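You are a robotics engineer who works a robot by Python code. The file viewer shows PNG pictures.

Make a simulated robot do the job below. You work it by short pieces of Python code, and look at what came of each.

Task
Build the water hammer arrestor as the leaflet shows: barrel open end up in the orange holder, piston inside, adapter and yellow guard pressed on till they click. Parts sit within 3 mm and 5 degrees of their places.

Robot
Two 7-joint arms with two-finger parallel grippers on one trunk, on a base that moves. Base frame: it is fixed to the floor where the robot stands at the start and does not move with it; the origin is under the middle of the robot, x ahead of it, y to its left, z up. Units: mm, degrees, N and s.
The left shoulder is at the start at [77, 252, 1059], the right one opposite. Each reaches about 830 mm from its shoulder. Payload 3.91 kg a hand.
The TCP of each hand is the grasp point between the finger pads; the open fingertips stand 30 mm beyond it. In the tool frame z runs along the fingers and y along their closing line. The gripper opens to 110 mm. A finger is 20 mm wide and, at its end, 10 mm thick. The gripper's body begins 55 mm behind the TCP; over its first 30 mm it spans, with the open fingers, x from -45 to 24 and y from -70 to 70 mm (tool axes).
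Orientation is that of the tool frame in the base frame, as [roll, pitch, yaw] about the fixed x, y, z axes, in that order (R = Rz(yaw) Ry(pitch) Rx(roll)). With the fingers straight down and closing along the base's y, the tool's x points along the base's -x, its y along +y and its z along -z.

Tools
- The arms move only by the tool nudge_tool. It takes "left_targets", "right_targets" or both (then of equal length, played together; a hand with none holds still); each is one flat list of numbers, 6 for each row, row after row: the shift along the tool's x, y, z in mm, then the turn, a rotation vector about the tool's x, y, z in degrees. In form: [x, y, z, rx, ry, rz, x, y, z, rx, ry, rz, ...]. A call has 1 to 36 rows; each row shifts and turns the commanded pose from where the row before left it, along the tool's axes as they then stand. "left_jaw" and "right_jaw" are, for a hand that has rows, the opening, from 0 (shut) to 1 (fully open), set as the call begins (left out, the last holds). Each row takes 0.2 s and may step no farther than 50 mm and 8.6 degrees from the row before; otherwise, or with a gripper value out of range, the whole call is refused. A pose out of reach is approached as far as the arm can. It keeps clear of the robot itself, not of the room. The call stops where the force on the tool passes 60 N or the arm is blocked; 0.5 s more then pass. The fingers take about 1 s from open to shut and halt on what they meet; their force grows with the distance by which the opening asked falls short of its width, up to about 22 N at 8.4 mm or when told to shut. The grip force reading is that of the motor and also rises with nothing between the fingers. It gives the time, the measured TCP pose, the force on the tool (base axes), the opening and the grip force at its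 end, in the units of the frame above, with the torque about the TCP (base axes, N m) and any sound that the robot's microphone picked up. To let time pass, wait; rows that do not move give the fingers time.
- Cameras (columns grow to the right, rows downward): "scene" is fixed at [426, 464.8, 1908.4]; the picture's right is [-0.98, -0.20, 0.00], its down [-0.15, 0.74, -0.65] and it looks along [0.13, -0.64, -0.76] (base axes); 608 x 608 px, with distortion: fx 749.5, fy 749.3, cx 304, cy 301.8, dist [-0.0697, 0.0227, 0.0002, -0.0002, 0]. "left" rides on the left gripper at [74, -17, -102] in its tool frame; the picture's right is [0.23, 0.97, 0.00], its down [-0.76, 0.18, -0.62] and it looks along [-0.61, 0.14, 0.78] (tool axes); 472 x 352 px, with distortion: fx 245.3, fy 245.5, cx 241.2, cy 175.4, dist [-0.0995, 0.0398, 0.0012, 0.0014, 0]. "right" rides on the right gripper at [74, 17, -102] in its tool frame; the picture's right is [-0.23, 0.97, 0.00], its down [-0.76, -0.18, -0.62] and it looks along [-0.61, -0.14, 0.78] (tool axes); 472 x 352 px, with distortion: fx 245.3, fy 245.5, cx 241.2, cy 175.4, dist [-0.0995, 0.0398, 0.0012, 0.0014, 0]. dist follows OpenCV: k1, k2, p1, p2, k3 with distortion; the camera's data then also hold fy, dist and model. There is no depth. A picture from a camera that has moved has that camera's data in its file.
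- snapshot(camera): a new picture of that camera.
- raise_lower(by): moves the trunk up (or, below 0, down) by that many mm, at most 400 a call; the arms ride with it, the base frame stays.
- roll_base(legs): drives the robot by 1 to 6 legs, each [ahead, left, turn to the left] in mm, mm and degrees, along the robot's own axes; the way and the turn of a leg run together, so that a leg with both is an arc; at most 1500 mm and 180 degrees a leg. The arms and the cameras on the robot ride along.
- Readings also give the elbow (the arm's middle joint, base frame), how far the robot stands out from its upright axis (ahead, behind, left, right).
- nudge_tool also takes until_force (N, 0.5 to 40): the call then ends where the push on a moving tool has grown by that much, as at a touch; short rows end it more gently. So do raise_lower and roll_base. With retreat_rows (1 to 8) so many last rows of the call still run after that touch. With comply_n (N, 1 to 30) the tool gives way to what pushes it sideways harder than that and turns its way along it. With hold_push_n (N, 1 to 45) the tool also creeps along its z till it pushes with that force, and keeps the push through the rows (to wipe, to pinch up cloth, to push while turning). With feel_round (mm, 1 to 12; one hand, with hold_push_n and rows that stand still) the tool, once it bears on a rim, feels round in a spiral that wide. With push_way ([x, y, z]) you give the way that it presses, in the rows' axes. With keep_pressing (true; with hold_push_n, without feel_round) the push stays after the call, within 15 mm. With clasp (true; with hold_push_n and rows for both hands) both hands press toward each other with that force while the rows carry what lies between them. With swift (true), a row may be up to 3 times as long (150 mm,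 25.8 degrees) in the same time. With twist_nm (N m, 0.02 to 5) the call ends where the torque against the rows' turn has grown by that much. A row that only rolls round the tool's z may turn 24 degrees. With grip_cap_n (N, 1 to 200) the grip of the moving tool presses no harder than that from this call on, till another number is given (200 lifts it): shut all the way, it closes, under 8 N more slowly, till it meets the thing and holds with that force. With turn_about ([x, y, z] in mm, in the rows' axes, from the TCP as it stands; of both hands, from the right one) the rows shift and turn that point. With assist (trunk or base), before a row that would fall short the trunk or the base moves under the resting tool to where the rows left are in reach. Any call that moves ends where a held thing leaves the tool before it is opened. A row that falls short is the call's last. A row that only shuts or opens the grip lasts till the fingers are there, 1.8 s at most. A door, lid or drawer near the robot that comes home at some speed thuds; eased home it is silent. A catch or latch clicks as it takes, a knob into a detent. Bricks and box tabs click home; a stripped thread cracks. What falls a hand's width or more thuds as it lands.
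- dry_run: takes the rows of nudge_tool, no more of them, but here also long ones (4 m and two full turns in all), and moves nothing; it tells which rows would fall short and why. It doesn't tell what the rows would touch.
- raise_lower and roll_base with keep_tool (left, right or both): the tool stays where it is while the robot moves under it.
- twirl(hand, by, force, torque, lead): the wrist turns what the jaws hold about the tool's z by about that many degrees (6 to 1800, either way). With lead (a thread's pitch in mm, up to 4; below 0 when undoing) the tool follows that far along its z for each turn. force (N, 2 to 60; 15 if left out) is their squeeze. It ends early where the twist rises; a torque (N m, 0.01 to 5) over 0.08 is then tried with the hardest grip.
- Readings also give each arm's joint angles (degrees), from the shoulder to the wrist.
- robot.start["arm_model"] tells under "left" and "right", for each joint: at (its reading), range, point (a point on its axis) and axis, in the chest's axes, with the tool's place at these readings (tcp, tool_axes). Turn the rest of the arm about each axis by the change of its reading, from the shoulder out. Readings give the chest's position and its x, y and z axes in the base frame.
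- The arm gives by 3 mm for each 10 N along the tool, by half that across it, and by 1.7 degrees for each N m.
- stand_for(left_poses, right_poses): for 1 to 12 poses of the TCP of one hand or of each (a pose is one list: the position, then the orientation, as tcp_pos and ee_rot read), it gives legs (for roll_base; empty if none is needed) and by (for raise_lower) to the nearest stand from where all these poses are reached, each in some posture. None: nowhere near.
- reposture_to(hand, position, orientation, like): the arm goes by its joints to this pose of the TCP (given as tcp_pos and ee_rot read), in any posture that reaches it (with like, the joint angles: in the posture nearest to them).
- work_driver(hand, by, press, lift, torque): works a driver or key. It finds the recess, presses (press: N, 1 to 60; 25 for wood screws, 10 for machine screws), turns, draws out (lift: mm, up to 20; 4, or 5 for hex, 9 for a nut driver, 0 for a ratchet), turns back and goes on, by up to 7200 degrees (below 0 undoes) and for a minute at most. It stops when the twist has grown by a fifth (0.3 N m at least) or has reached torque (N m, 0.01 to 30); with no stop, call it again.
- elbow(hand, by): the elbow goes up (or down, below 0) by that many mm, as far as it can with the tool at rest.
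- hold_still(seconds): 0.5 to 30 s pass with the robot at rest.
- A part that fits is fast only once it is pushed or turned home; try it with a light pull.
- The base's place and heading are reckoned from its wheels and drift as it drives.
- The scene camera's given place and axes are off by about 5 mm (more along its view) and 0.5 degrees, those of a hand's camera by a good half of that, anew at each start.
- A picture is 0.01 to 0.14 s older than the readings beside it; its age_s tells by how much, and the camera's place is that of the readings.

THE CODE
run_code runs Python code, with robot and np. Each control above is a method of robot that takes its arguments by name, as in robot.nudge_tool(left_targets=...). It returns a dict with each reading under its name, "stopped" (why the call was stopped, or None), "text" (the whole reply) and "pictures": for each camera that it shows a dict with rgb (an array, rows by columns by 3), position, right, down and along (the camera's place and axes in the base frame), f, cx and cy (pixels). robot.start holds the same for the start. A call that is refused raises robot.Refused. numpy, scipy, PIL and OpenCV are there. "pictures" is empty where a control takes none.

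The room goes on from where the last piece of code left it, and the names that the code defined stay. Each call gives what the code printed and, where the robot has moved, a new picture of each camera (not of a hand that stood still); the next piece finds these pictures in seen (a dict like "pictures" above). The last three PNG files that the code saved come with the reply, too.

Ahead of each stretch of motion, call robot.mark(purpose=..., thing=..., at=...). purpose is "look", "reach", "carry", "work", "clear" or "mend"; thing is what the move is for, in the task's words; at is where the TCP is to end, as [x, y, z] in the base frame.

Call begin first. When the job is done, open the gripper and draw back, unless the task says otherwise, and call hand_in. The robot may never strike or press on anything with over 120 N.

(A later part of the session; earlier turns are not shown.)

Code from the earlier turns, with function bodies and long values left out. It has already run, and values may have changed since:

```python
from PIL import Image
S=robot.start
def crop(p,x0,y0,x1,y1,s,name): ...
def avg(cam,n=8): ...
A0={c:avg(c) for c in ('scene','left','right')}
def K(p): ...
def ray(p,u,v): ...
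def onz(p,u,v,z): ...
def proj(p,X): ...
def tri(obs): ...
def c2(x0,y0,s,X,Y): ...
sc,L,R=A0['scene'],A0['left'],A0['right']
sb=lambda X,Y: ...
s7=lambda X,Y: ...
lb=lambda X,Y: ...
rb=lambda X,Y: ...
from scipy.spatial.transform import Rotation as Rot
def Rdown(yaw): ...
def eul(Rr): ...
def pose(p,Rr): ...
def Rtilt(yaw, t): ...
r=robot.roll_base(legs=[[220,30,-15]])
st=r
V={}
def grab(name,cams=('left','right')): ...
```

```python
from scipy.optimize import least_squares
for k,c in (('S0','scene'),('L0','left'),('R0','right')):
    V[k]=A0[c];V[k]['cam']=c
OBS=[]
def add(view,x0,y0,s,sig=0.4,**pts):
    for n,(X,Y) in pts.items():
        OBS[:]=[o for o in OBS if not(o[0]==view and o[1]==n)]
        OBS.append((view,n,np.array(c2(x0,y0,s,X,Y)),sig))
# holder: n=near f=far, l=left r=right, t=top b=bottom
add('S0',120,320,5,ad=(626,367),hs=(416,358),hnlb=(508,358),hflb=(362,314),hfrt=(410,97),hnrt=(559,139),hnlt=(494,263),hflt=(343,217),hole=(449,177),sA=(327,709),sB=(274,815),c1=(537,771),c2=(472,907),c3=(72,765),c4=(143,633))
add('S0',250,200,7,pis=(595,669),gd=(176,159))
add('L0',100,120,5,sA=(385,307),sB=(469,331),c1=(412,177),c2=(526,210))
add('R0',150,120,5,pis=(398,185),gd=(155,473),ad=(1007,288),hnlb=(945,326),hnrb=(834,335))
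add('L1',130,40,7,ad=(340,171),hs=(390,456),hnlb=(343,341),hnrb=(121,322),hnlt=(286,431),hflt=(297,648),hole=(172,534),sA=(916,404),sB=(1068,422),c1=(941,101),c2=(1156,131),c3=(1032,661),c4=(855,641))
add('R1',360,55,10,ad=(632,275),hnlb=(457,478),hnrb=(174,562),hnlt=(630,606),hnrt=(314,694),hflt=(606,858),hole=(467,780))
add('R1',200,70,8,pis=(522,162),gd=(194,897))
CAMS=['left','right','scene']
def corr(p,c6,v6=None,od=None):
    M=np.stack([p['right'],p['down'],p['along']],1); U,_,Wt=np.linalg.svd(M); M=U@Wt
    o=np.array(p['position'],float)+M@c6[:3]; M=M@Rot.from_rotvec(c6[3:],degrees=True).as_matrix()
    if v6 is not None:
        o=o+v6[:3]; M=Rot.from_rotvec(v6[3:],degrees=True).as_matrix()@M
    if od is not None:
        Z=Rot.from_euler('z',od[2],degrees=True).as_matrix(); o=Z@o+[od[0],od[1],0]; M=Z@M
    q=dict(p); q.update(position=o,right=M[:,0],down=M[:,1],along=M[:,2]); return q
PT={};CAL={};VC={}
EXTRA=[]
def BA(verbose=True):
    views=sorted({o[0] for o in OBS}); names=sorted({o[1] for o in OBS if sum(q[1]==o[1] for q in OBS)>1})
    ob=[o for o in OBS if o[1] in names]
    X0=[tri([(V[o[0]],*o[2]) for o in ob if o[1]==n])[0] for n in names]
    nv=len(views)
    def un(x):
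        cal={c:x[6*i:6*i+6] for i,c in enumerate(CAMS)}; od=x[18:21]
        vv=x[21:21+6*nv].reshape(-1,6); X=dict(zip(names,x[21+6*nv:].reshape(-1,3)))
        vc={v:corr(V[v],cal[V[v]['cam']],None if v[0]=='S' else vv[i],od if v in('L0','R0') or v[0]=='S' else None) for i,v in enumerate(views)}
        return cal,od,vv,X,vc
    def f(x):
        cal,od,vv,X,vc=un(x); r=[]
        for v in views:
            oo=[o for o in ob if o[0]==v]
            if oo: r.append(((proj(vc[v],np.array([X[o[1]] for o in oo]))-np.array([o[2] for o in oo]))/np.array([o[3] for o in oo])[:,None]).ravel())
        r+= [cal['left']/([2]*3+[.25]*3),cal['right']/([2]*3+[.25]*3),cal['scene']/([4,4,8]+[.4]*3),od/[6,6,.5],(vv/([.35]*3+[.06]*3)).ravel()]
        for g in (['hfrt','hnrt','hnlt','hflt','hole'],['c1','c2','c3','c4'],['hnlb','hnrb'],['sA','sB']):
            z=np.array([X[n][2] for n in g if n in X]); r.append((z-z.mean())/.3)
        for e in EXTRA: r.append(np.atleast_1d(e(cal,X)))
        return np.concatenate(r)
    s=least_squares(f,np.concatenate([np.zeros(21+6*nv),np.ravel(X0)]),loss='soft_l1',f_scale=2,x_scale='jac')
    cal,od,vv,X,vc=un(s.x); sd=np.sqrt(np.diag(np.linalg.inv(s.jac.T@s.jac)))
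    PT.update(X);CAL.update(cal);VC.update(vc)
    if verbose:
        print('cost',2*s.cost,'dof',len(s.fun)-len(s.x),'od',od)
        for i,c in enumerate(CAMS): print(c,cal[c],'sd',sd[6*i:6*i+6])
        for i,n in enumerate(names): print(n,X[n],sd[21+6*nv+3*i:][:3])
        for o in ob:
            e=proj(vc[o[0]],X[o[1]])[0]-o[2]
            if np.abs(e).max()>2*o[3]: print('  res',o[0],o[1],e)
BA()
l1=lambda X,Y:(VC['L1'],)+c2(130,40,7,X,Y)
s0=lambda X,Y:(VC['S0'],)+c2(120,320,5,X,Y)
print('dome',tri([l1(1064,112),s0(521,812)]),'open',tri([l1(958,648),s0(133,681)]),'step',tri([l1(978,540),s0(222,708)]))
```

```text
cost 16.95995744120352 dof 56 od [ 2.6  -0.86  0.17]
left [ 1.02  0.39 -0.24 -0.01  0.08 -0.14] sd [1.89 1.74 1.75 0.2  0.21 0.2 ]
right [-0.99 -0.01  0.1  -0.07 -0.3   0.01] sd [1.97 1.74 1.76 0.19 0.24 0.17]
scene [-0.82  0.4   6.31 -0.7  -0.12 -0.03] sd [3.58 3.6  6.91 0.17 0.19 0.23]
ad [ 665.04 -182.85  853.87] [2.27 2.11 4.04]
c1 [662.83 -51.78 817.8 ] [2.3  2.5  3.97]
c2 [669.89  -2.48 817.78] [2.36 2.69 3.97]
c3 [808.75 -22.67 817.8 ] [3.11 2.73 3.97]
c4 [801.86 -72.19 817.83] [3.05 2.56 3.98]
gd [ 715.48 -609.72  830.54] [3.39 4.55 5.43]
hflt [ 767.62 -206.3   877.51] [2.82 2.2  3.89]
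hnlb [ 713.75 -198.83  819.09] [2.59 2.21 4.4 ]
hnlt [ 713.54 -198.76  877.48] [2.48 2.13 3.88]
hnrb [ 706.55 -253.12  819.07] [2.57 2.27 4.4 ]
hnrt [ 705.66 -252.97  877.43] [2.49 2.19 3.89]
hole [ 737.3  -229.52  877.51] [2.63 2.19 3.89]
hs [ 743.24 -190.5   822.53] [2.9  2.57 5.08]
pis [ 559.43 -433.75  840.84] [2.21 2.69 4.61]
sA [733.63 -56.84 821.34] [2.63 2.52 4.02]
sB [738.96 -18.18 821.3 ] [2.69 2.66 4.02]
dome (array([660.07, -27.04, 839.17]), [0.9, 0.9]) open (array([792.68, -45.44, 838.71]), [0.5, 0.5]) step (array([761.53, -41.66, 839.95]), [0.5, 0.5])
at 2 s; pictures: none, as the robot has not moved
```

```python
for u,v in [(455,444),(530,465)]: print('wall',onz(VC['S0'],u,v,0))
for X,Y in [(970,238),(1098,250),(925,478),(1042,492)]:
    q=onz(*l1(X,Y),828); print('support',q,(q-[660,-27,828])@[.99,-.144,0])
def cur(h): return np.array(st[h+'_tcp_pos'],float),Rot.from_euler('xyz',st[h+'_ee_rot'],degrees=True)
from scipy.spatial.transform import Slerp
from scipy.ndimage import gaussian_filter1d
def dense(way,blend=12):
    P_=np.array([w[0] for w in way],float);Rs=Rot.concatenate([w[1] for w in way])
    d=[max(np.linalg.norm(P_[i+1]-P_[i]),np.degrees((Rs[i].inv()*Rs[i+1]).magnitude())*5.8,1e-3) for i in range(len(way)-1)]
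    s=np.r_[0,np.cumsum(d)];t=np.linspace(0,s[-1],max(int(s[-1]),2)+1)
    Q=np.stack([np.interp(t,s,P_[:,k]) for k in range(3)],1)
    if len(way)>2 and blend:
        n=len(Q);E=np.r_[2*Q[0]-Q[:0:-1],Q,2*Q[-1]-Q[-2::-1]];Q=gaussian_filter1d(E,blend,axis=0,mode='nearest')[n-1:2*n-1];Q[0]=P_[0];Q[-1]=P_[-1]
    return t,Q,Slerp(s,Rs)
def prof(n):
    w=np.array([min(1,(i+1)/3,(n-i)/3) for i in range(n)]);return np.r_[0,np.cumsum(w)]/w.sum()
def mkrows(ways,step=36,blend=12,start=None):
    D={h:dense([start[h] if start else cur(h)]+list(w),blend) for h,w in ways.items()}
    Lm=max(d[0][-1] for d in D.values());n=1
    while np.diff(prof(n)).max()*Lm>step:n+=1
    out={}
    for h,(t,Q,sl) in D.items():
        u=np.clip(prof(n)*t[-1],0,t[-1]);P_=np.stack([np.interp(u,t,Q[:,k]) for k in range(3)],1);Rs=sl(u);rows=[]
        for i in range(n): rows+=list(Rs[i].inv().apply(P_[i+1]-P_[i]))+list((Rs[i].inv()*Rs[i+1]).as_rotvec(degrees=True))
        out[h+'_targets']=[float(a) for a in rows]
    return out
def show(r,hs=('left','right')):
    for l in r['text'].split('\n'):
        if l.startswith(('chest axes','stands','robot x','trunk')): continue
        if any(l.startswith(h+'_') for h in('left','right') if h not in hs): continue
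        print(l)
def nudge(**k):
    global st
    st=robot.nudge_tool(**k); show(st,[h for h in('left','right') if h+'_targets' in k]); return st
def go(left=None,right=None,step=36,blend=12,**k):
    return nudge(**mkrows({h:w for h,w in(('left',left),('right',right)) if w},step,blend),**k)
byaw=-8.25; bu=np.array([np.cos(np.radians(byaw)),np.sin(np.radians(byaw)),0])
RgL=Rtilt(byaw,-30); zL=RgL.apply([0,0,1])
Gb=np.array([660,-26.8,839])+77*bu; gL=Gb-17*zL; preL=gL-60*zL
RiL=Rtilt(-45,60)
hole=PT['hole']; overL=hole+[0,0,77+15]-17*RiL.apply([0,0,1])
preR=PT['pis']+[0,0,20+45]; RR=Rdown(-15)
print(gL,preL,overL,preR)
def longrows(h,way):
    rows=[];p,Rr=cur(h)
    for q,Q in way:
        rows+=list(Rr.inv().apply(np.array(q)-p))+list((Rr.inv()*Q).as_rotvec(degrees=True));p,Rr=np.array(q,float),Q
    return [float(a) for a in rows]
d=robot.dry_run(left_targets=longrows('left',[(preL,RgL),(gL,RgL),(gL+[0,0,60],RgL),(overL,RiL),(overL-[0,0,70],RiL)]));print(d['text'])
d=robot.dry_run(right_targets=longrows('right',[(preR,RR),(preR-[0,0,45],RR),([640,-370,1030],RR),(hole+[0,0,170],RR),(hole+[0,0,100],RR),(PT['ad']+[0,0,10],RR),(PT['gd']+[0,0,20],Rdown(-30))]));print(d['text'])
crop(V['L1'],30,85,170,205,7,'a.png');crop(V['L1'],300,125,440,245,7,'b.png')
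```

```text
wall [ 223.43 -660.86    0.  ]
wall [   9.34 -635.55    0.  ]
support [691.03 -45.41 828.  ] 33.37190440639748
support [694.26 -15.35 828.  ] 32.241354877658196
support [750.42 -54.53 828.  ] 93.47826606306091
support [754.76 -24.74 828.  ] 93.48525211145241
[744.62 -39.07 853.72] [774.3  -43.37 905.68] [ 726.89 -219.11  978.01] [ 559.43 -433.75  905.84]
every row is in reach
right hand would fall short: row 4, 5, 6, 7 (row 4: joint 2 at its end (1 is at the shoulder); short by 75.0 mm and 0.0 degrees; another posture of the arm reaches the last pose; with assist the robot looks for a place from which the rows are in reach)
at 2 s; pictures: scene, a.png, b.png
```

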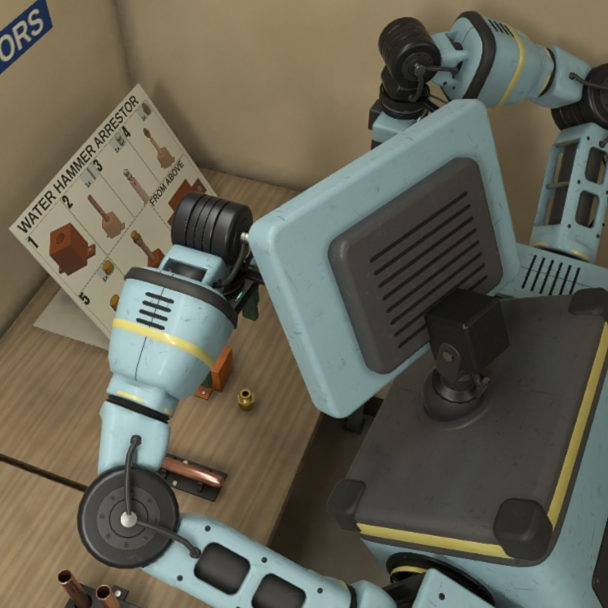

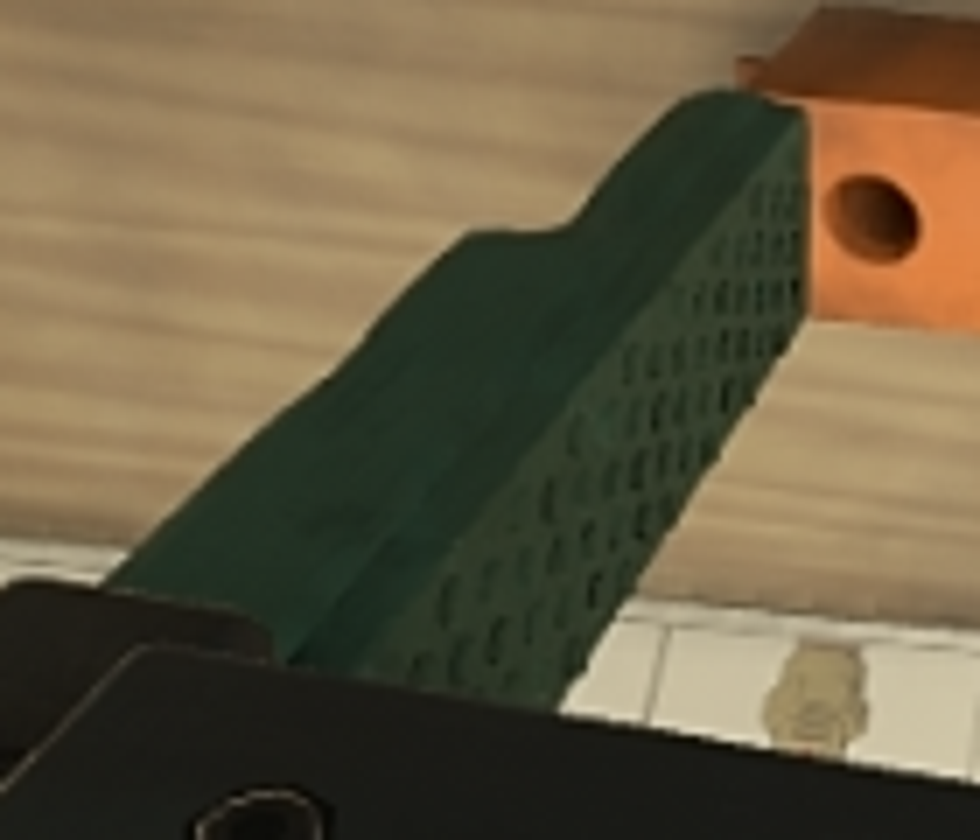

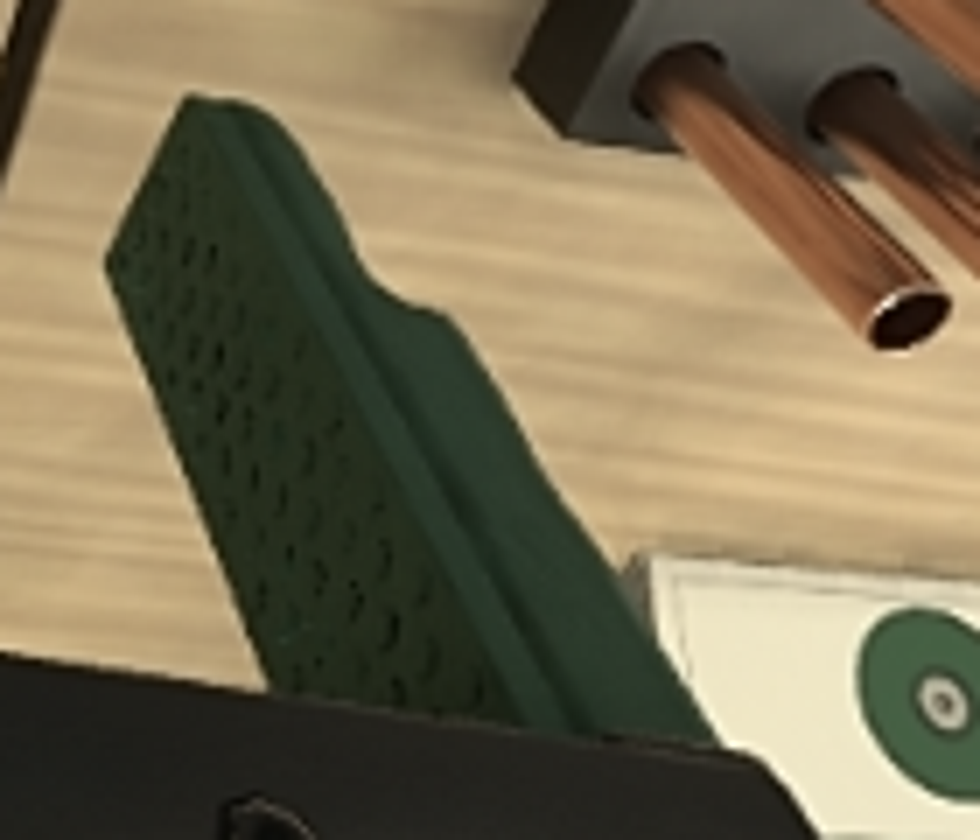

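```python
print([k for k in d.keys()])
print('wheel',onz(VC['S0'],500,570,150),onz(VC['S0'],500,600,150))
AM=S['arm_model']
def fk(h,q):
    m=AM[h];Rr=np.eye(3);t=np.zeros(3);pts=[]
    for i in range(7):
        p=np.array(m['point'][i]);pts.append(Rr@p+t)
        Q=Rot.from_rotvec(np.array(m['axis'][i])*np.radians(q[i]-m['at'][i])).as_matrix()
        t=t+Rr@(p-Q@p);Rr=Rr@Q
    return Rr@np.array(m['tcp'])+t,Rr@np.array(m['tool_axes']).T,pts
def asif(way,b):
    x,y,hd=st['robot x, y, heading'];Z=Rot.from_euler('z',hd-b[2],degrees=True)
    return [(Z.apply(np.array(p,float)-[b[0],b[1],0])+[x,y,0],Z*Q) for p,Q in way]
for b in [(230,4,0),(260,0,0),(280,0,-3),(280,0,0),(280,0,4),(300,10,0),(280,40,-3),(270,70,-8),(290,100,-14.6)]:
    d=robot.dry_run(left_targets=longrows('left',asif([(preL,RgL),(gL,RgL),(gL+[0,0,60],RgL),(overL,RiL),(overL-[0,0,70],RiL),(PT['ad']+[0,0,150],Rdown(-30)),(PT['ad']+[0,0,10],Rdown(-30)),(hole+[0,0,150],Rdown(-30))],b)))
    e=robot.dry_run(right_targets=longrows('right',asif([(preR,RR),(preR-[0,0,45],RR),([640,-370,1030],RR),(hole+[0,0,160],RR),(hole+[0,0,100],RR),(PT['gd']+[0,0,120],Rdown(-30)),(PT['gd']+[0,0,20],Rdown(-30)),(hole+[0,0,160],RR),(PT['ad']+[0,0,10],RR)],b)))
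    print(b,'\n  L',d['text'],'\n  R',e['text'])
```

```text
['stopped', 'text', 'right hand would fall short', 'pictures']
wheel [ 106.22 -254.45  150.  ] [ 102.65 -183.11  150.  ]
(230, 4, 0) 
  L left hand would fall short: row 1, 6, 7, 8 (row 1: the arm would meet the robot's body; short by 17.0 mm and 2.0 degrees; no clear posture reaches the last pose from here; it does with the base 71.0 mm ahead and -71.0 to the left and the trunk moved by 150.0; with assist the robot looks for a place from which the rows are in reach) 
  R every row is in reach
(260, 0, 0) 
  L left hand would fall short: row 6, 7, 8 (row 6: the arm would meet the robot's body; short by 38.0 mm and 19.0 degrees; no clear posture reaches the last pose from here; it does with the base 0.0 mm ahead and -100.0 to the left and the trunk moved by 150.0; it does with the tool turned by [-30.0, 0.0, 0.0] degrees about the base axes; with assist the robot looks for a place from which the rows are in reach) 
  R every row is in reach
(280, 0, -3) 
  L left hand would fall short: row 6, 7, 8 (row 6: the arm would meet the robot's body; short by 23.0 mm and 12.0 degrees; no clear posture reaches the last pose from here; it does with the base 0.0 mm ahead and -100.0 to the left; it does with the tool turned by [-22.0, 20.0, 0.0] degrees about the base axes; with assist the robot looks for a place from which the rows are in reach) 
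  R every row is in reach
(280, 0, 0) 
  L left hand would fall short: row 6, 7, 8 (row 6: the arm would meet the robot's body; short by 44.0 mm and 22.0 degrees; no clear posture reaches the last pose from here; it does with the base 0.0 mm ahead and -100.0 to the left; it does with the tool turned by [-30.0, 0.0, 0.0] degrees about the base axes; with assist the robot looks for a place from which the rows are in reach) 
  R every row is in reach
(280, 0, 4) 
  L left hand would fall short: row 6, 7, 8 (row 6: the arm would meet the robot's body; short by 72.0 mm and 38.0 degrees; no clear posture reaches the last pose from here; it does with the base 0.0 mm ahead and -100.0 to the left and the trunk moved by 150.0; with assist the robot looks for a place from which the rows are in reach) 
  R every row is in reach
(300, 10, 0) 
  L left hand would fall short: row 6, 7, 8 (row 6: the arm would meet the robot's body; short by 58.0 mm and 30.0 degrees; no clear posture reaches the last pose from here; it does with the base 0.0 mm ahead and -100.0 to the left and the trunk moved by 150.0; it does with the tool turned by [-30.0, 0.0, 0.0] degrees about the base axes; with assist the robot looks for a place from which the rows are in reach) 
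  R every row is in reach
(280, 40, -3) 
  L left hand would fall short: row 6, 7, 8 (row 6: the arm would meet the robot's body; short by 66.0 mm and 34.0 degrees; no clear posture reaches the last pose from here; it does with the base 0.0 mm ahead and -100.0 to the left and the trunk moved by 150.0; with assist the robot looks for a place from which the rows are in reach) 
  R every row is in reach
(270, 70, -8) 
  L left hand would fall short: row 6, 7, 8 (row 6: the arm would meet the robot's body; short by 58.0 mm and 30.0 degrees; no clear posture reaches the last pose from here; it does with the base 71.0 mm ahead and -71.0 to the left and the trunk moved by 150.0; with assist the robot looks for a place from which the rows are in reach) 
  R every row is in reach
(290, 100, -14.6) 
  L left hand would fall short: row 6, 7, 8 (row 6: the arm would meet the robot's body; short by 44.0 mm and 22.0 degrees; no clear posture reaches the last pose from here; it does with the base 0.0 mm ahead and -100.0 to the left; it does with the tool turned by [-29.0, -8.0, 0.0] degrees about the base axes; with assist the robot looks for a place from which the rows are in reach) 
  R right hand would fall short: row 6 (row 6: joint 7 at its end (1 is at the shoulder); short by 6.0 mm and 0.0 degrees; another posture of the arm reaches the last pose; with assist the robot looks for a place from which the rows are in reach)
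at 2 s; pictures: scene
```

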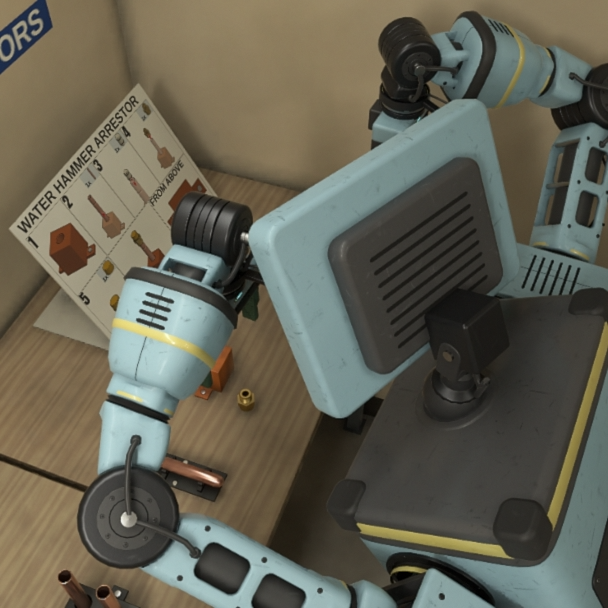

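```python
robot.mark(purpose="reach",thing="barrel",at=[716,0,1136])
st=robot.roll_base(legs=[[54,4,12.5]]);show(st)
grab('2')
crop(V['L2'],50,0,260,130,6,'a.png')
```

```text
time_s: 3.8
left_tcp_pos: [714.8, 1.8, 1136.5]
left_ee_rot: [-180.0, 0.0, 178.0]
left_wrist_force: [0.4, 0.7, 0.0]
left_moment: [-0.03, 0.0, -0.02]
left_gripper_width: 110.1
left_finger_force: 0.0
left_joint angles: [144.6, 11.8, -70.3, 88.3, -67.1, 113.3, -94.8]
left_elbow: [671.7, 276.2, 1193.3]
right_tcp_pos: [622.8, -372.1, 1166.1]
right_ee_rot: [180.0, 0.0, 178.0]
right_wrist_force: [-0.9, -0.8, 0.2]
right_moment: [0.02, 0.01, -0.04]
right_gripper_width: 109.9
right_finger_force: 0.0
right_joint angles: [29.3, 122.7, 38.5, 109.7, -45.9, 105.7, -141.5]
right_elbow: [376.3, -527.2, 1253.0]
chest position: [344.0, -5.2, 1069.6]
at 4 s; pictures: scene, right, left, a.png
```

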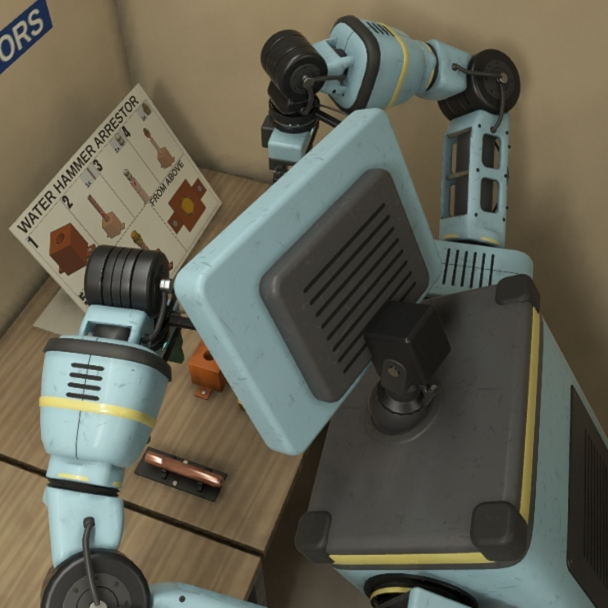

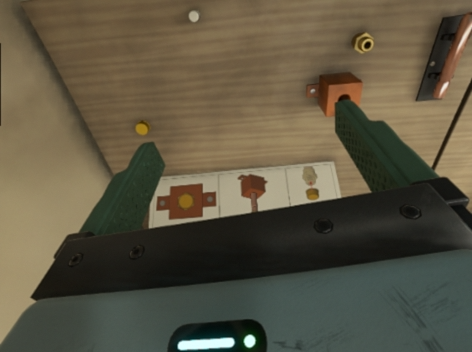

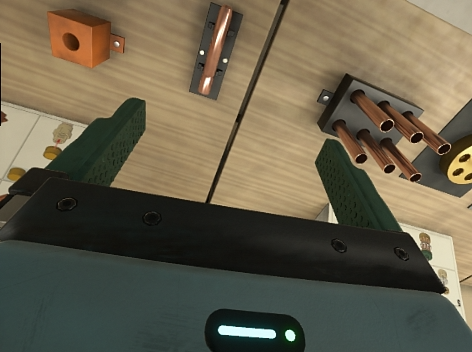

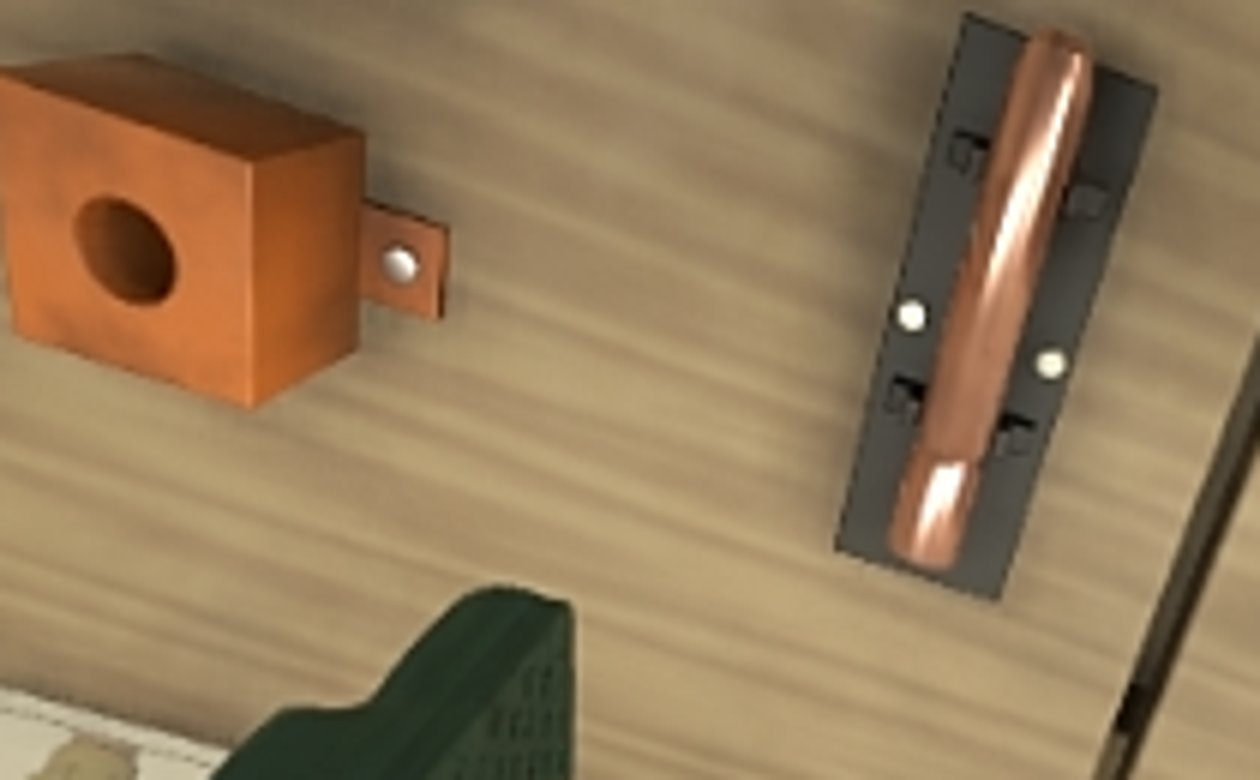

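```python
crop(V['R2'],295,5,472,125,7,'a.png')
crop(V['R2'],120,0,220,180,6,'b.png')
crop(V['R2'],145,150,345,240,6,'c.png')
```

```text
at 4 s; pictures: a.png, b.png, c.png
```

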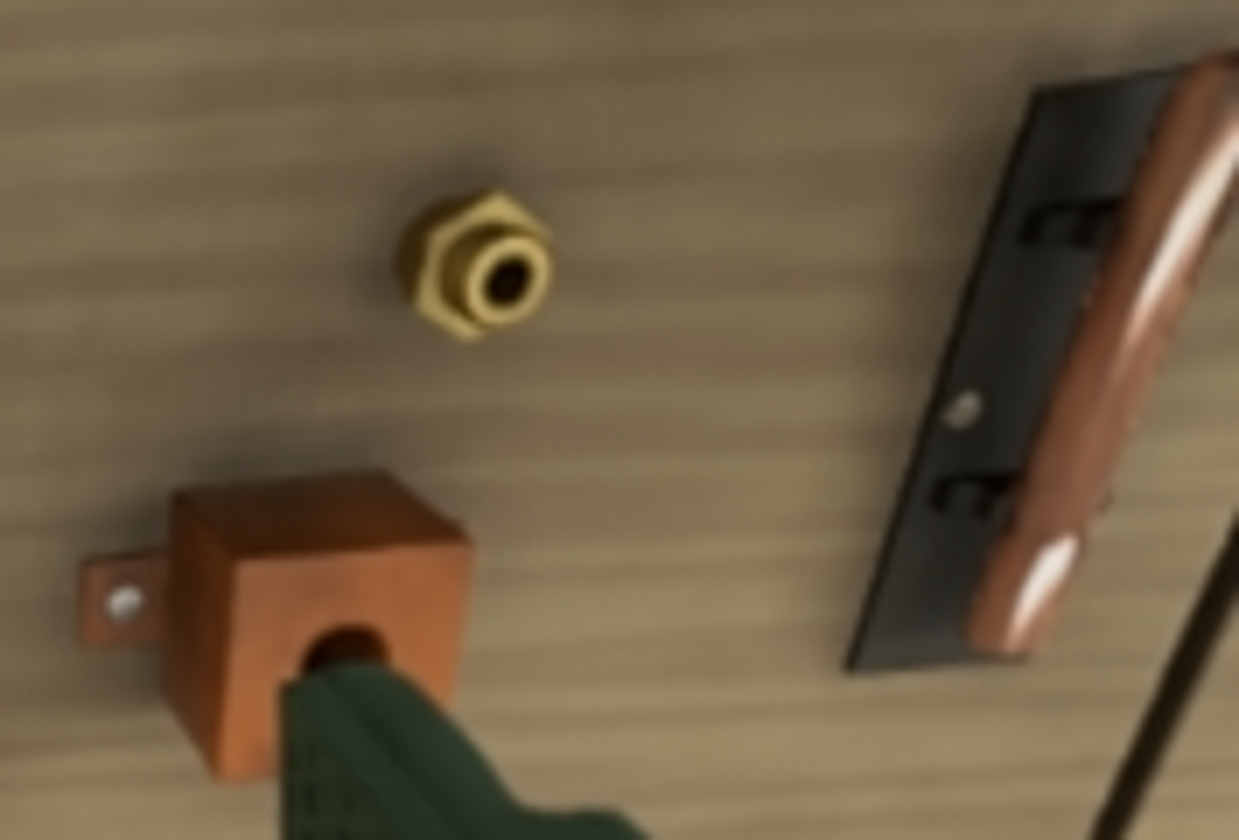

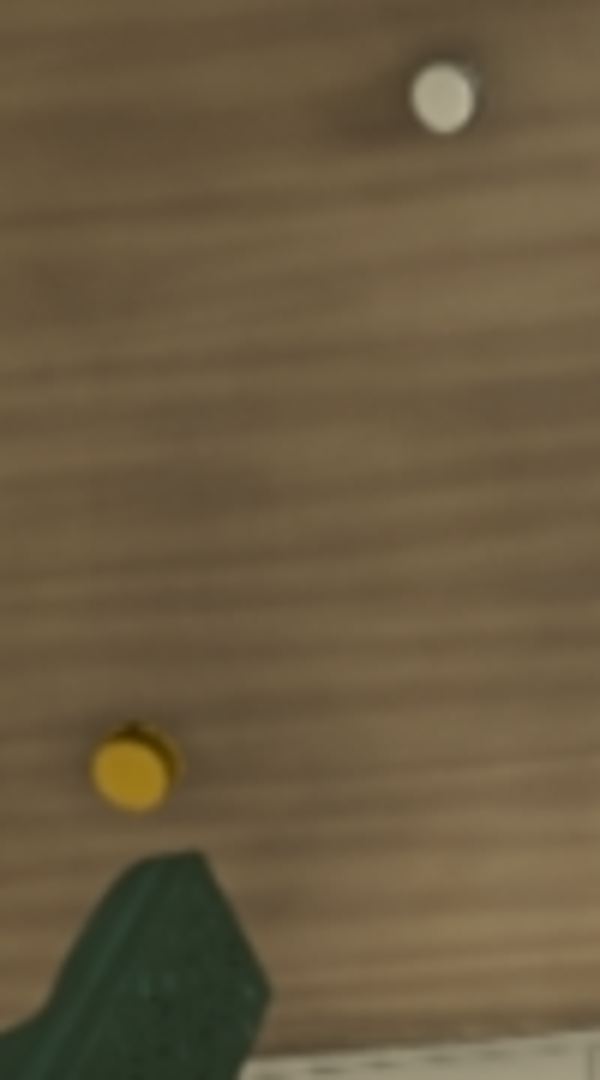

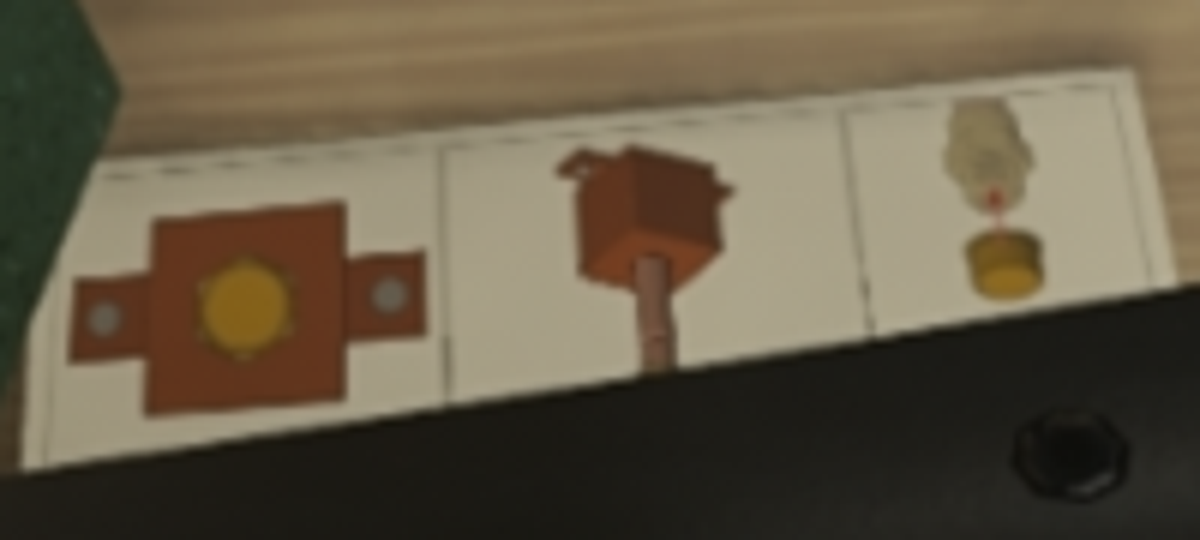

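```python
add('L2',50,0,6,hs=(400,264),hnlb=(365,131),hnrb=(141,54),hflb=(359,349),hnlt=(252,163),hflt=(251,409),hfrt=(13,334),hole=(125,250),sA=(911,315),sB=(1051,364),c1=(965,11),c2=(1160,90),c3=(998,603),c4=(835,548))
add('R2',295,5,7,ad=(507,279),hs2=(124,602),hnlb=(385,469),hnrb=(171,492),hnlt=(474,540),hnrt=(236,560),hfrt=(217,783),sA=(962,409),c1=(1035,92),c4=(850,673))
add('R2',120,0,6,pis=(443,98),gd=(130,774))
TOOLOBS=[]  # (cam, tool point function, pixel)
def BA(verbose=True):
    views=sorted({o[0] for o in OBS}); names=sorted({o[1] for o in OBS if sum(q[1]==o[1] for q in OBS)>1})
    ob=[o for o in OBS if o[1] in names]
    X0=[tri([(V[o[0]],*o[2]) for o in ob if o[1]==n])[0] for n in names]
    nv=len(views);N0=24
    def un(x):
        cal={c:x[6*i:6*i+6] for i,c in enumerate(CAMS)}; od=x[18:21]; od1=x[21:24]
        vv=x[N0:N0+6*nv].reshape(-1,6); X=dict(zip(names,x[N0+6*nv:].reshape(-1,3)))
        vc={v:corr(V[v],cal[V[v]['cam']],None if v[0]=='S' else vv[i],od+od1 if v in('L0','R0') or v[0]=='S' else od1 if v in('L1','R1') else None) for i,v in enumerate(views)}
        return cal,x[18:24],vv,X,vc
    def f(x):
        cal,od,vv,X,vc=un(x); r=[]
        for v in views:
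            oo=[o for o in ob if o[0]==v]
            if oo: r.append(((proj(vc[v],np.array([X[o[1]] for o in oo]))-np.array([o[2] for o in oo]))/np.array([o[3] for o in oo])[:,None]).ravel())
        r+= [cal['left']/([2]*3+[.25]*3),cal['right']/([2]*3+[.25]*3),cal['scene']/([4,4,8]+[.4]*3),od/[6,6,.5,3,3,.4],(vv/([.35]*3+[.06]*3)).ravel()]
        for g in (['hfrt','hnrt','hnlt','hflt','hole'],['c1','c2','c3','c4'],['hnlb','hnrb','hflb'],['sA','sB']):
            z=np.array([X[n][2] for n in g if n in X]); r.append((z-z.mean())/.3)
        for a in('hnl','hnr','hfl'): r.append((X[a+'t']-X[a+'b'])[:2]/.4)
        for e in EXTRA: r.append(np.atleast_1d(e(cal,X)))
        return np.concatenate(r)
    s=least_squares(f,np.concatenate([np.zeros(N0+6*nv),np.ravel(X0)]),loss='soft_l1',f_scale=2,x_scale='jac')
    cal,od,vv,X,vc=un(s.x); sd=np.sqrt(np.diag(np.linalg.inv(s.jac.T@s.jac)))
    PT.update(X);CAL.update(cal);VC.update(vc)
    if verbose:
        print('cost',2*s.cost,'dof',len(s.fun)-len(s.x),'od',od)
        for i,c in enumerate(CAMS): print(c,cal[c],'sd',sd[6*i:6*i+6])
        for i,n in enumerate(names): print(n,X[n],sd[N0+6*nv+3*i:][:3])
        for i,v in enumerate(views[:]): 
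            if np.abs(vv[i]/([.35]*3+[.06]*3)).max()>1.5: print('  view',v,vv[i])
        for o in ob:
            e=proj(vc[o[0]],X[o[1]])[0]-o[2]
            if np.abs(e).max()>2*o[3]: print('  res',o[0],o[1],e)
BA()
RR=Rdown(-20)
Gb=(PT['c1']+PT['c2']+PT['c3']+PT['c4'])/4+[0,0,21]+0*bu; gL=Gb-17*zL; preL=gL-60*zL
preR=PT['pis']+[0,0,20+40]
rows=mkrows(dict(left=[(preL-30*zL,RgL),(preL,RgL)],right=[(preR+[0,0,50],RR),(preR,RR)]))
d=robot.dry_run(**rows);print(d['text'],preL,preR)
if d['text'].startswith('every'):
    robot.mark(purpose="reach",thing="barrel (left hand) and piston (right hand)",at=list(map(float,preL)))
    nudge(**rows,left_jaw=.42,right_jaw=.36); grab('3')
```

```text
cost 45.970545896046666 dof 112 od [ 3.62  0.4   0.08  0.89 -0.78 -0.05]
left [ 1.88  0.35 -0.33 -0.04  0.06 -0.  ] sd [1.98 1.65 1.58 0.18 0.19 0.17]
right [-1.55  0.6   0.3   0.06 -0.26 -0.01] sd [2.05 1.66 1.59 0.16 0.19 0.16]
scene [-0.37  1.18 10.27 -0.69 -0.13 -0.07] sd [3.45 3.5  6.75 0.17 0.18 0.22]
ad [ 665.73 -183.67  853.57] [1.81 1.97 3.46]
c1 [663.51 -52.55 819.63] [1.85 2.15 3.76]
c2 [670.6   -3.29 819.66] [1.89 2.31 3.77]
c3 [809.04 -23.81 819.66] [2.45 2.34 3.77]
c4 [801.68 -72.71 819.77] [2.38 2.2  3.77]
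gd [ 715.92 -611.3   829.13] [2.61 4.31 4.6 ]
hflb [ 768.77 -207.35  818.47] [2.16 2.07 3.74]
hflt [ 768.71 -207.4   877.04] [2.14 2.04 3.3 ]
hfrt [ 761.08 -261.75  876.97] [2.11 2.15 3.29]
hnlb [ 714.51 -199.61  818.5 ] [1.94 2.02 3.73]
hnlt [ 714.51 -199.52  876.94] [1.91 1.99 3.28]
hnrb [ 706.97 -253.74  818.41] [1.95 2.1  3.74]
hnrt [ 706.61 -253.75  876.9 ] [1.93 2.08 3.29]
hole [ 737.8  -230.79  877.09] [2.   2.06 3.29]
hs [ 743.5  -191.08  823.62] [2.25 2.41 4.64]
pis [ 560.43 -434.65  839.4 ] [1.97 2.75 3.91]
sA [733.38 -57.29 823.72] [2.05 2.17 3.77]
sB [739.08 -19.08 823.62] [2.1  2.28 3.78]
every row is in reach [774.31 -43.62 907.36] [ 560.43 -434.65  899.4 ]
time_s: 6.7
left_tcp_pos: [774.6, -44.9, 907.9]
left_ee_rot: [179.9, -30.0, 171.7]
left_wrist_force: [-0.5, -0.2, -0.2]
left_moment: [0.01, 0.0, 0.02]
left_gripper_width: 45.8
left_finger_force: 0.1
left_joint angles: [126.9, -1.1, -95.4, 59.4, -58.7, 104.9, -123.5]
left_elbow: [699.7, 199.2, 1082.8]
right_tcp_pos: [559.0, -433.4, 899.3]
right_ee_rot: [179.7, 0.3, 160.2]
right_wrist_force: [-0.5, 1.0, 0.5]
right_moment: [-0.01, 0.01, 0.0]
right_gripper_width: 39.0
right_finger_force: 0.0
right_joint angles: [-8.3, 72.8, 55.5, 140.2, -88.1, 108.2, -124.5]
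right_elbow: [304.3, -580.2, 992.3]
left joints allow a turn about the tool's z of: [50.0, -220.0]
right joints allow a turn about the tool's z of: [290.0, -40.0]
chest position: [343.8, -5.1, 1069.3]
at 7 s; pictures: scene, right, left
```

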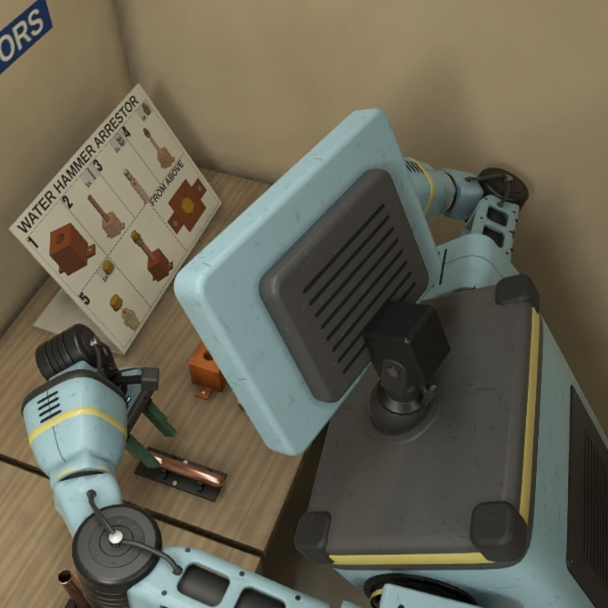

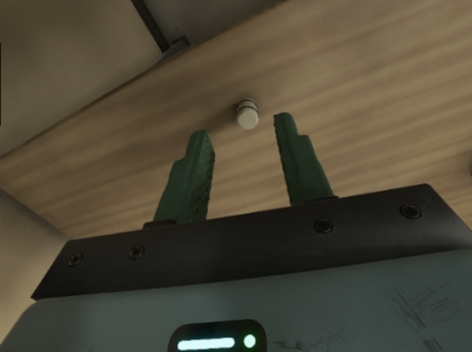

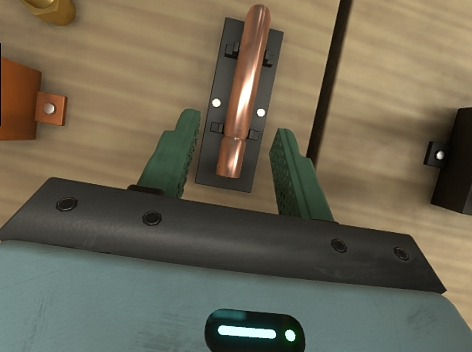

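```python
crop(V['L3'],160,0,320,200,6,'a.png')
crop(V['L3'],0,0,100,150,7,'b.png')
crop(V['R3'],180,85,310,175,9,'c.png')
```

```text
at 7 s; pictures: a.png, b.png, c.png
```

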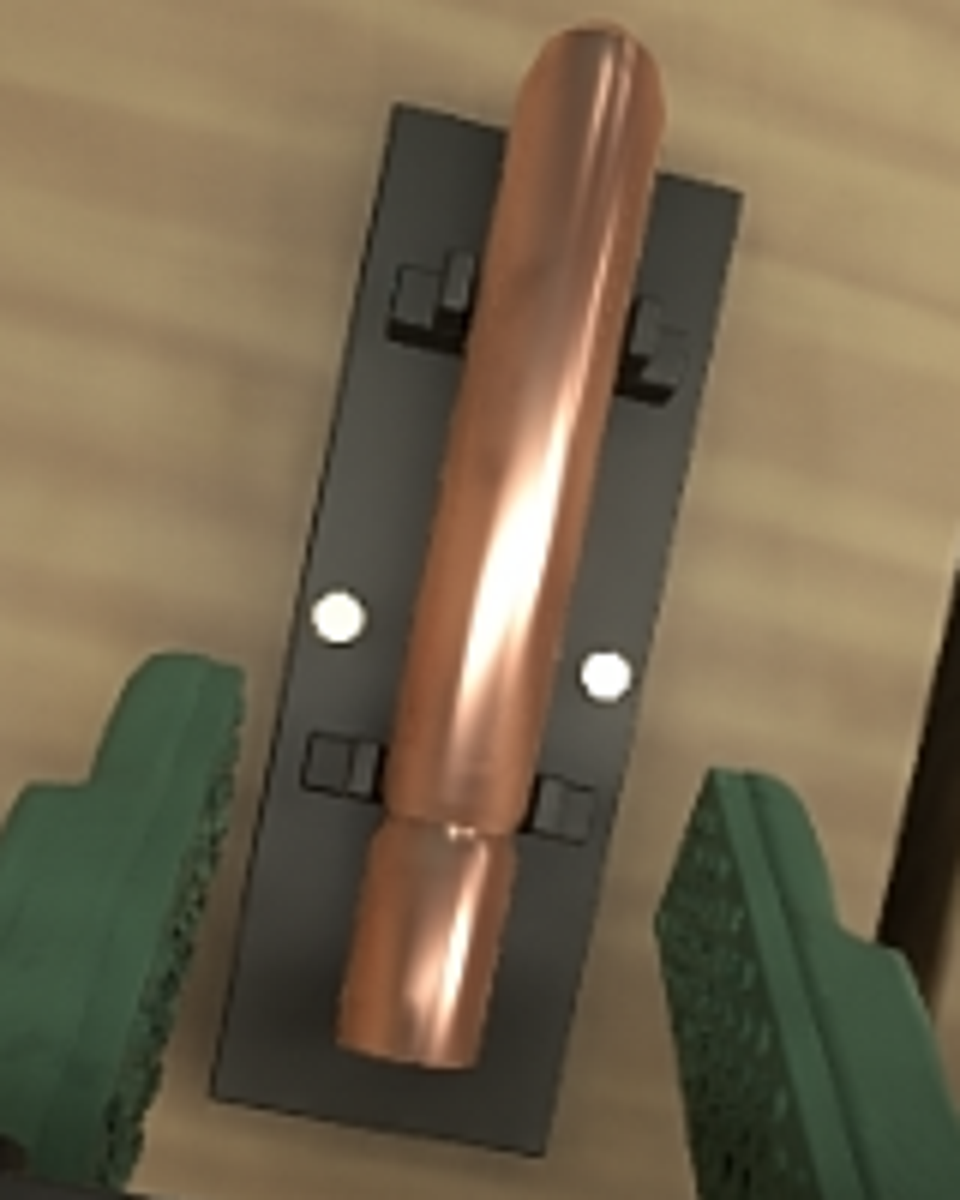

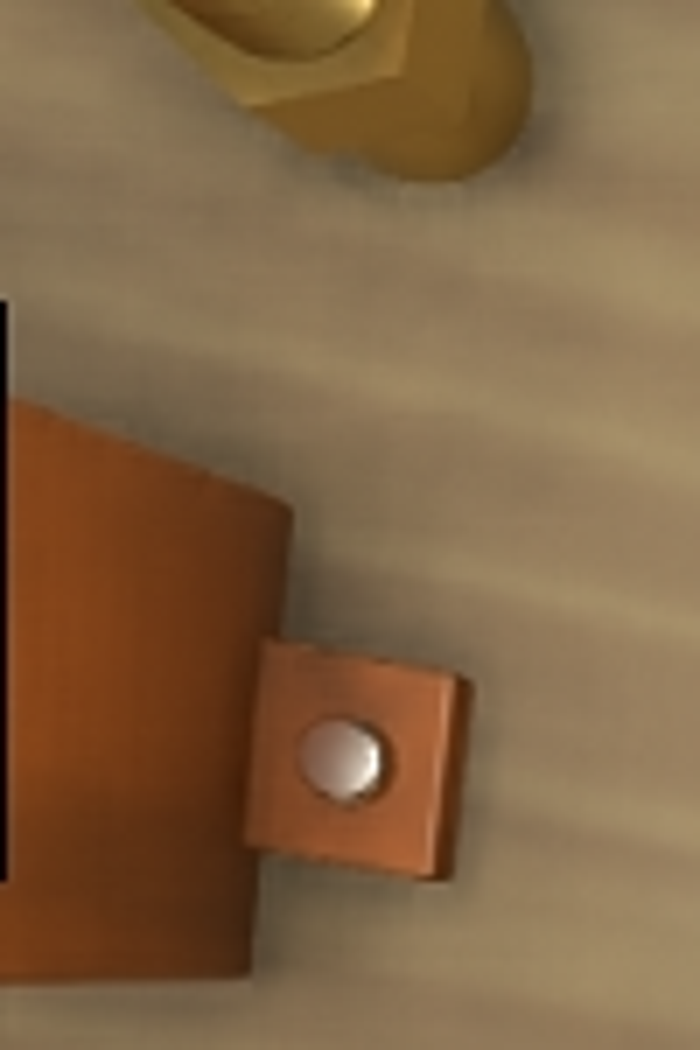

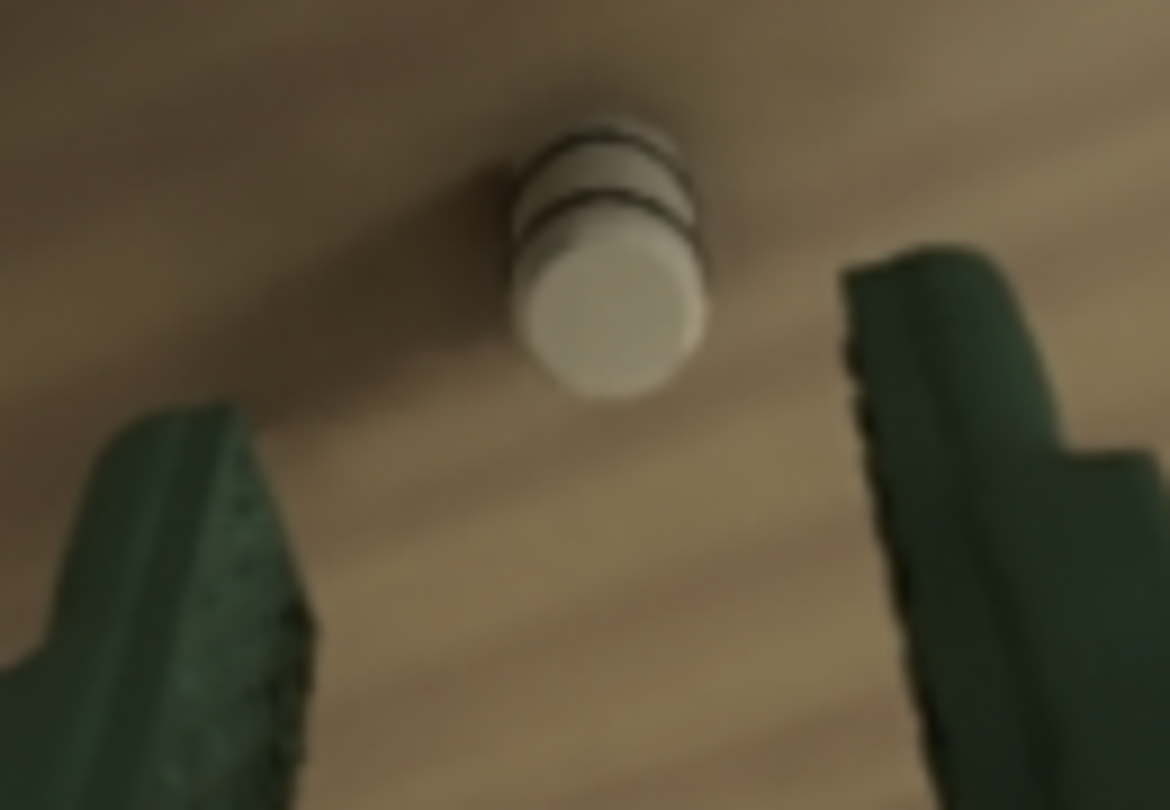

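```python
add('L3',160,0,6,sA=(338,616),sB=(605,676),c1=(394,102),c2=(745,192),c3=(546,1158),c4=(211,1097))
add('L3',0,0,7,hs=(341,759),hnlb=(294,507),hflb=(250,978))
add('R3',180,85,9,pis=(610,317))
def camtool(p):
    Rr=Rot.from_euler('xyz',p['rot'],degrees=True).inv();q=dict(p)
    q.update(position=Rr.apply(p['position']-p['tcp']),**{k:Rr.apply(p[k]) for k in('right','down','along')});return q
for k in('L1','L2','L3','R1','R2','R3'):
    q=camtool(V[k]);print(k,q['position'],q['along']*100,q['right']*100)
CT={}
for h,ks in(('left',('L1','L2','L3')),('right',('R1','R2','R3'))):
    qs=[camtool(V[k]) for k in ks];q=dict(qs[0]);q.update({a:np.mean([x[a] for x in qs],0) for a in('position','right','down','along')});CT[h]=q
FO=[('left',110,1,-1,c2(30,85,7,808,110)),('left',110,-1,-1,c2(30,85,7,808,318)),('left',110,1,1,c2(300,125,7,188,95)),('left',110,-1,1,c2(300,125,7,104,262)),
('left',45.8,1,-1,c2(160,0,6,245,668)),('left',45.8,1,1,c2(160,0,6,712,768)),('left',45.8,-1,1,c2(160,0,6,654,922)),
('right',110,1,-1,c2(120,0,6,202,850)),('right',110,-1,-1,c2(120,0,6,272,992)),('right',110,1,1,c2(295,5,7,280,683)),
('right',39,1,-1,c2(180,85,9,234,400)),('right',39,-1,-1,c2(180,85,9,318,628)),('right',39,1,1,c2(180,85,9,840,272))]
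BA()
for h,w,sx,sy,uv in FO: print(h,w,sx,sy,proj(corr(CT[h],CAL[h]),[10*sx,sy*w/2,30])[0]-uv,proj(CT[h],[10*sx,sy*w/2,30])[0]-uv)
```

```text
L1 [  74.01  -15.91 -101.33] [-60.67  13.97  78.27] [22.46 97.45  0.01]
L2 [  73.43  -17.67 -101.5 ] [-60.7   13.97  78.24] [22.69 97.39  0.22]
L3 [  72.87  -15.64 -101.95] [-60.7   13.97  78.23] [22.64 97.41  0.16]
R1 [  74.32   17.31 -102.5 ] [-60.71 -13.98  78.24] [-22.51  97.43  -0.05]
R2 [  74.48   18.21 -102.9 ] [-60.68 -14.25  78.19] [-22.75  97.37   0.09]
R3 [  72.95   16.92 -103.7 ] [-60.34 -14.32  78.44] [-22.86  97.35   0.19]
cost 64.3884938012448 dof 132 od [ 4.65 -0.42  0.08  1.54 -0.73  0.02]
left [ 0.17  0.19 -0.72 -0.19  0.14  0.08] sd [1.5  1.54 1.27 0.15 0.14 0.15]
right [-1.66  0.28  0.95 -0.03 -0.08  0.06] sd [1.64 1.5  1.33 0.13 0.14 0.15]
scene [-0.26  0.76 16.96 -0.71 -0.13 -0.04] sd [3.42 3.44 4.5  0.16 0.17 0.21]
ad [ 666.54 -183.14  856.03] [1.33 1.49 1.58]
c1 [664.03 -52.82 823.71] [1.32 1.52 1.48]
c2 [671.01  -3.69 823.85] [1.36 1.6  1.49]
c3 [808.75 -23.87 823.78] [1.73 1.67 1.52]
c4 [801.23 -72.72 823.86] [1.69 1.6  1.51]
gd [ 716.9  -608.19  831.26] [2.23 2.86 2.81]
hflb [ 769.32 -206.68  820.42] [1.59 1.59 1.54]
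hflt [ 769.1  -206.73  879.3 ] [1.59 1.58 1.43]
hfrt [ 761.36 -260.71  879.22] [1.61 1.63 1.44]
hnlb [ 715.35 -198.71  820.43] [1.44 1.53 1.51]
hnlt [ 715.14 -198.8   879.2 ] [1.42 1.51 1.42]
hnrb [ 707.79 -252.74  820.45] [1.46 1.56 1.54]
hnrt [ 707.34 -252.81  879.13] [1.45 1.55 1.44]
hole [ 738.22 -229.96  879.36] [1.53 1.58 1.44]
hs [ 743.98 -190.45  826.77] [1.52 1.68 1.82]
pis [ 562.26 -432.92  841.69] [1.41 1.86 2.1 ]
sA [733.57 -57.34 827.22] [1.48 1.55 1.59]
sB [739.3  -19.72 827.08] [1.51 1.61 1.6 ]
  res S0 hnlb [-0.27  0.96]
left 110 1 -1 [4.53 3.18] [5.18 3.92]
left 110 -1 -1 [4.23 3.64] [4.82 4.47]
left 110 1 1 [2.07 2.83] [3.41 3.91]
left 110 -1 1 [1.3  3.87] [2.52 5.04]
left 45.8 1 -1 [4.64 3.58] [5.46 4.42]
left 45.8 1 1 [1.97 2.71] [3.1  3.69]
left 45.8 -1 1 [1.87 3.63] [2.89 4.7 ]
right 110 1 -1 [2.21 0.17] [-0.16  0.87]
right 110 -1 -1 [3.19 1.37] [0.86 1.9 ]
right 110 1 1 [-0.06  1.08] [-3.83  2.25]
right 39 1 -1 [3.32 0.37] [0.5  1.23]
right 39 -1 -1 [3.34 1.8 ] [0.62 2.45]
right 39 1 1 [0.04 0.9 ] [-3.28  1.93]
at 7 s; pictures: none, as the robot has not moved
```

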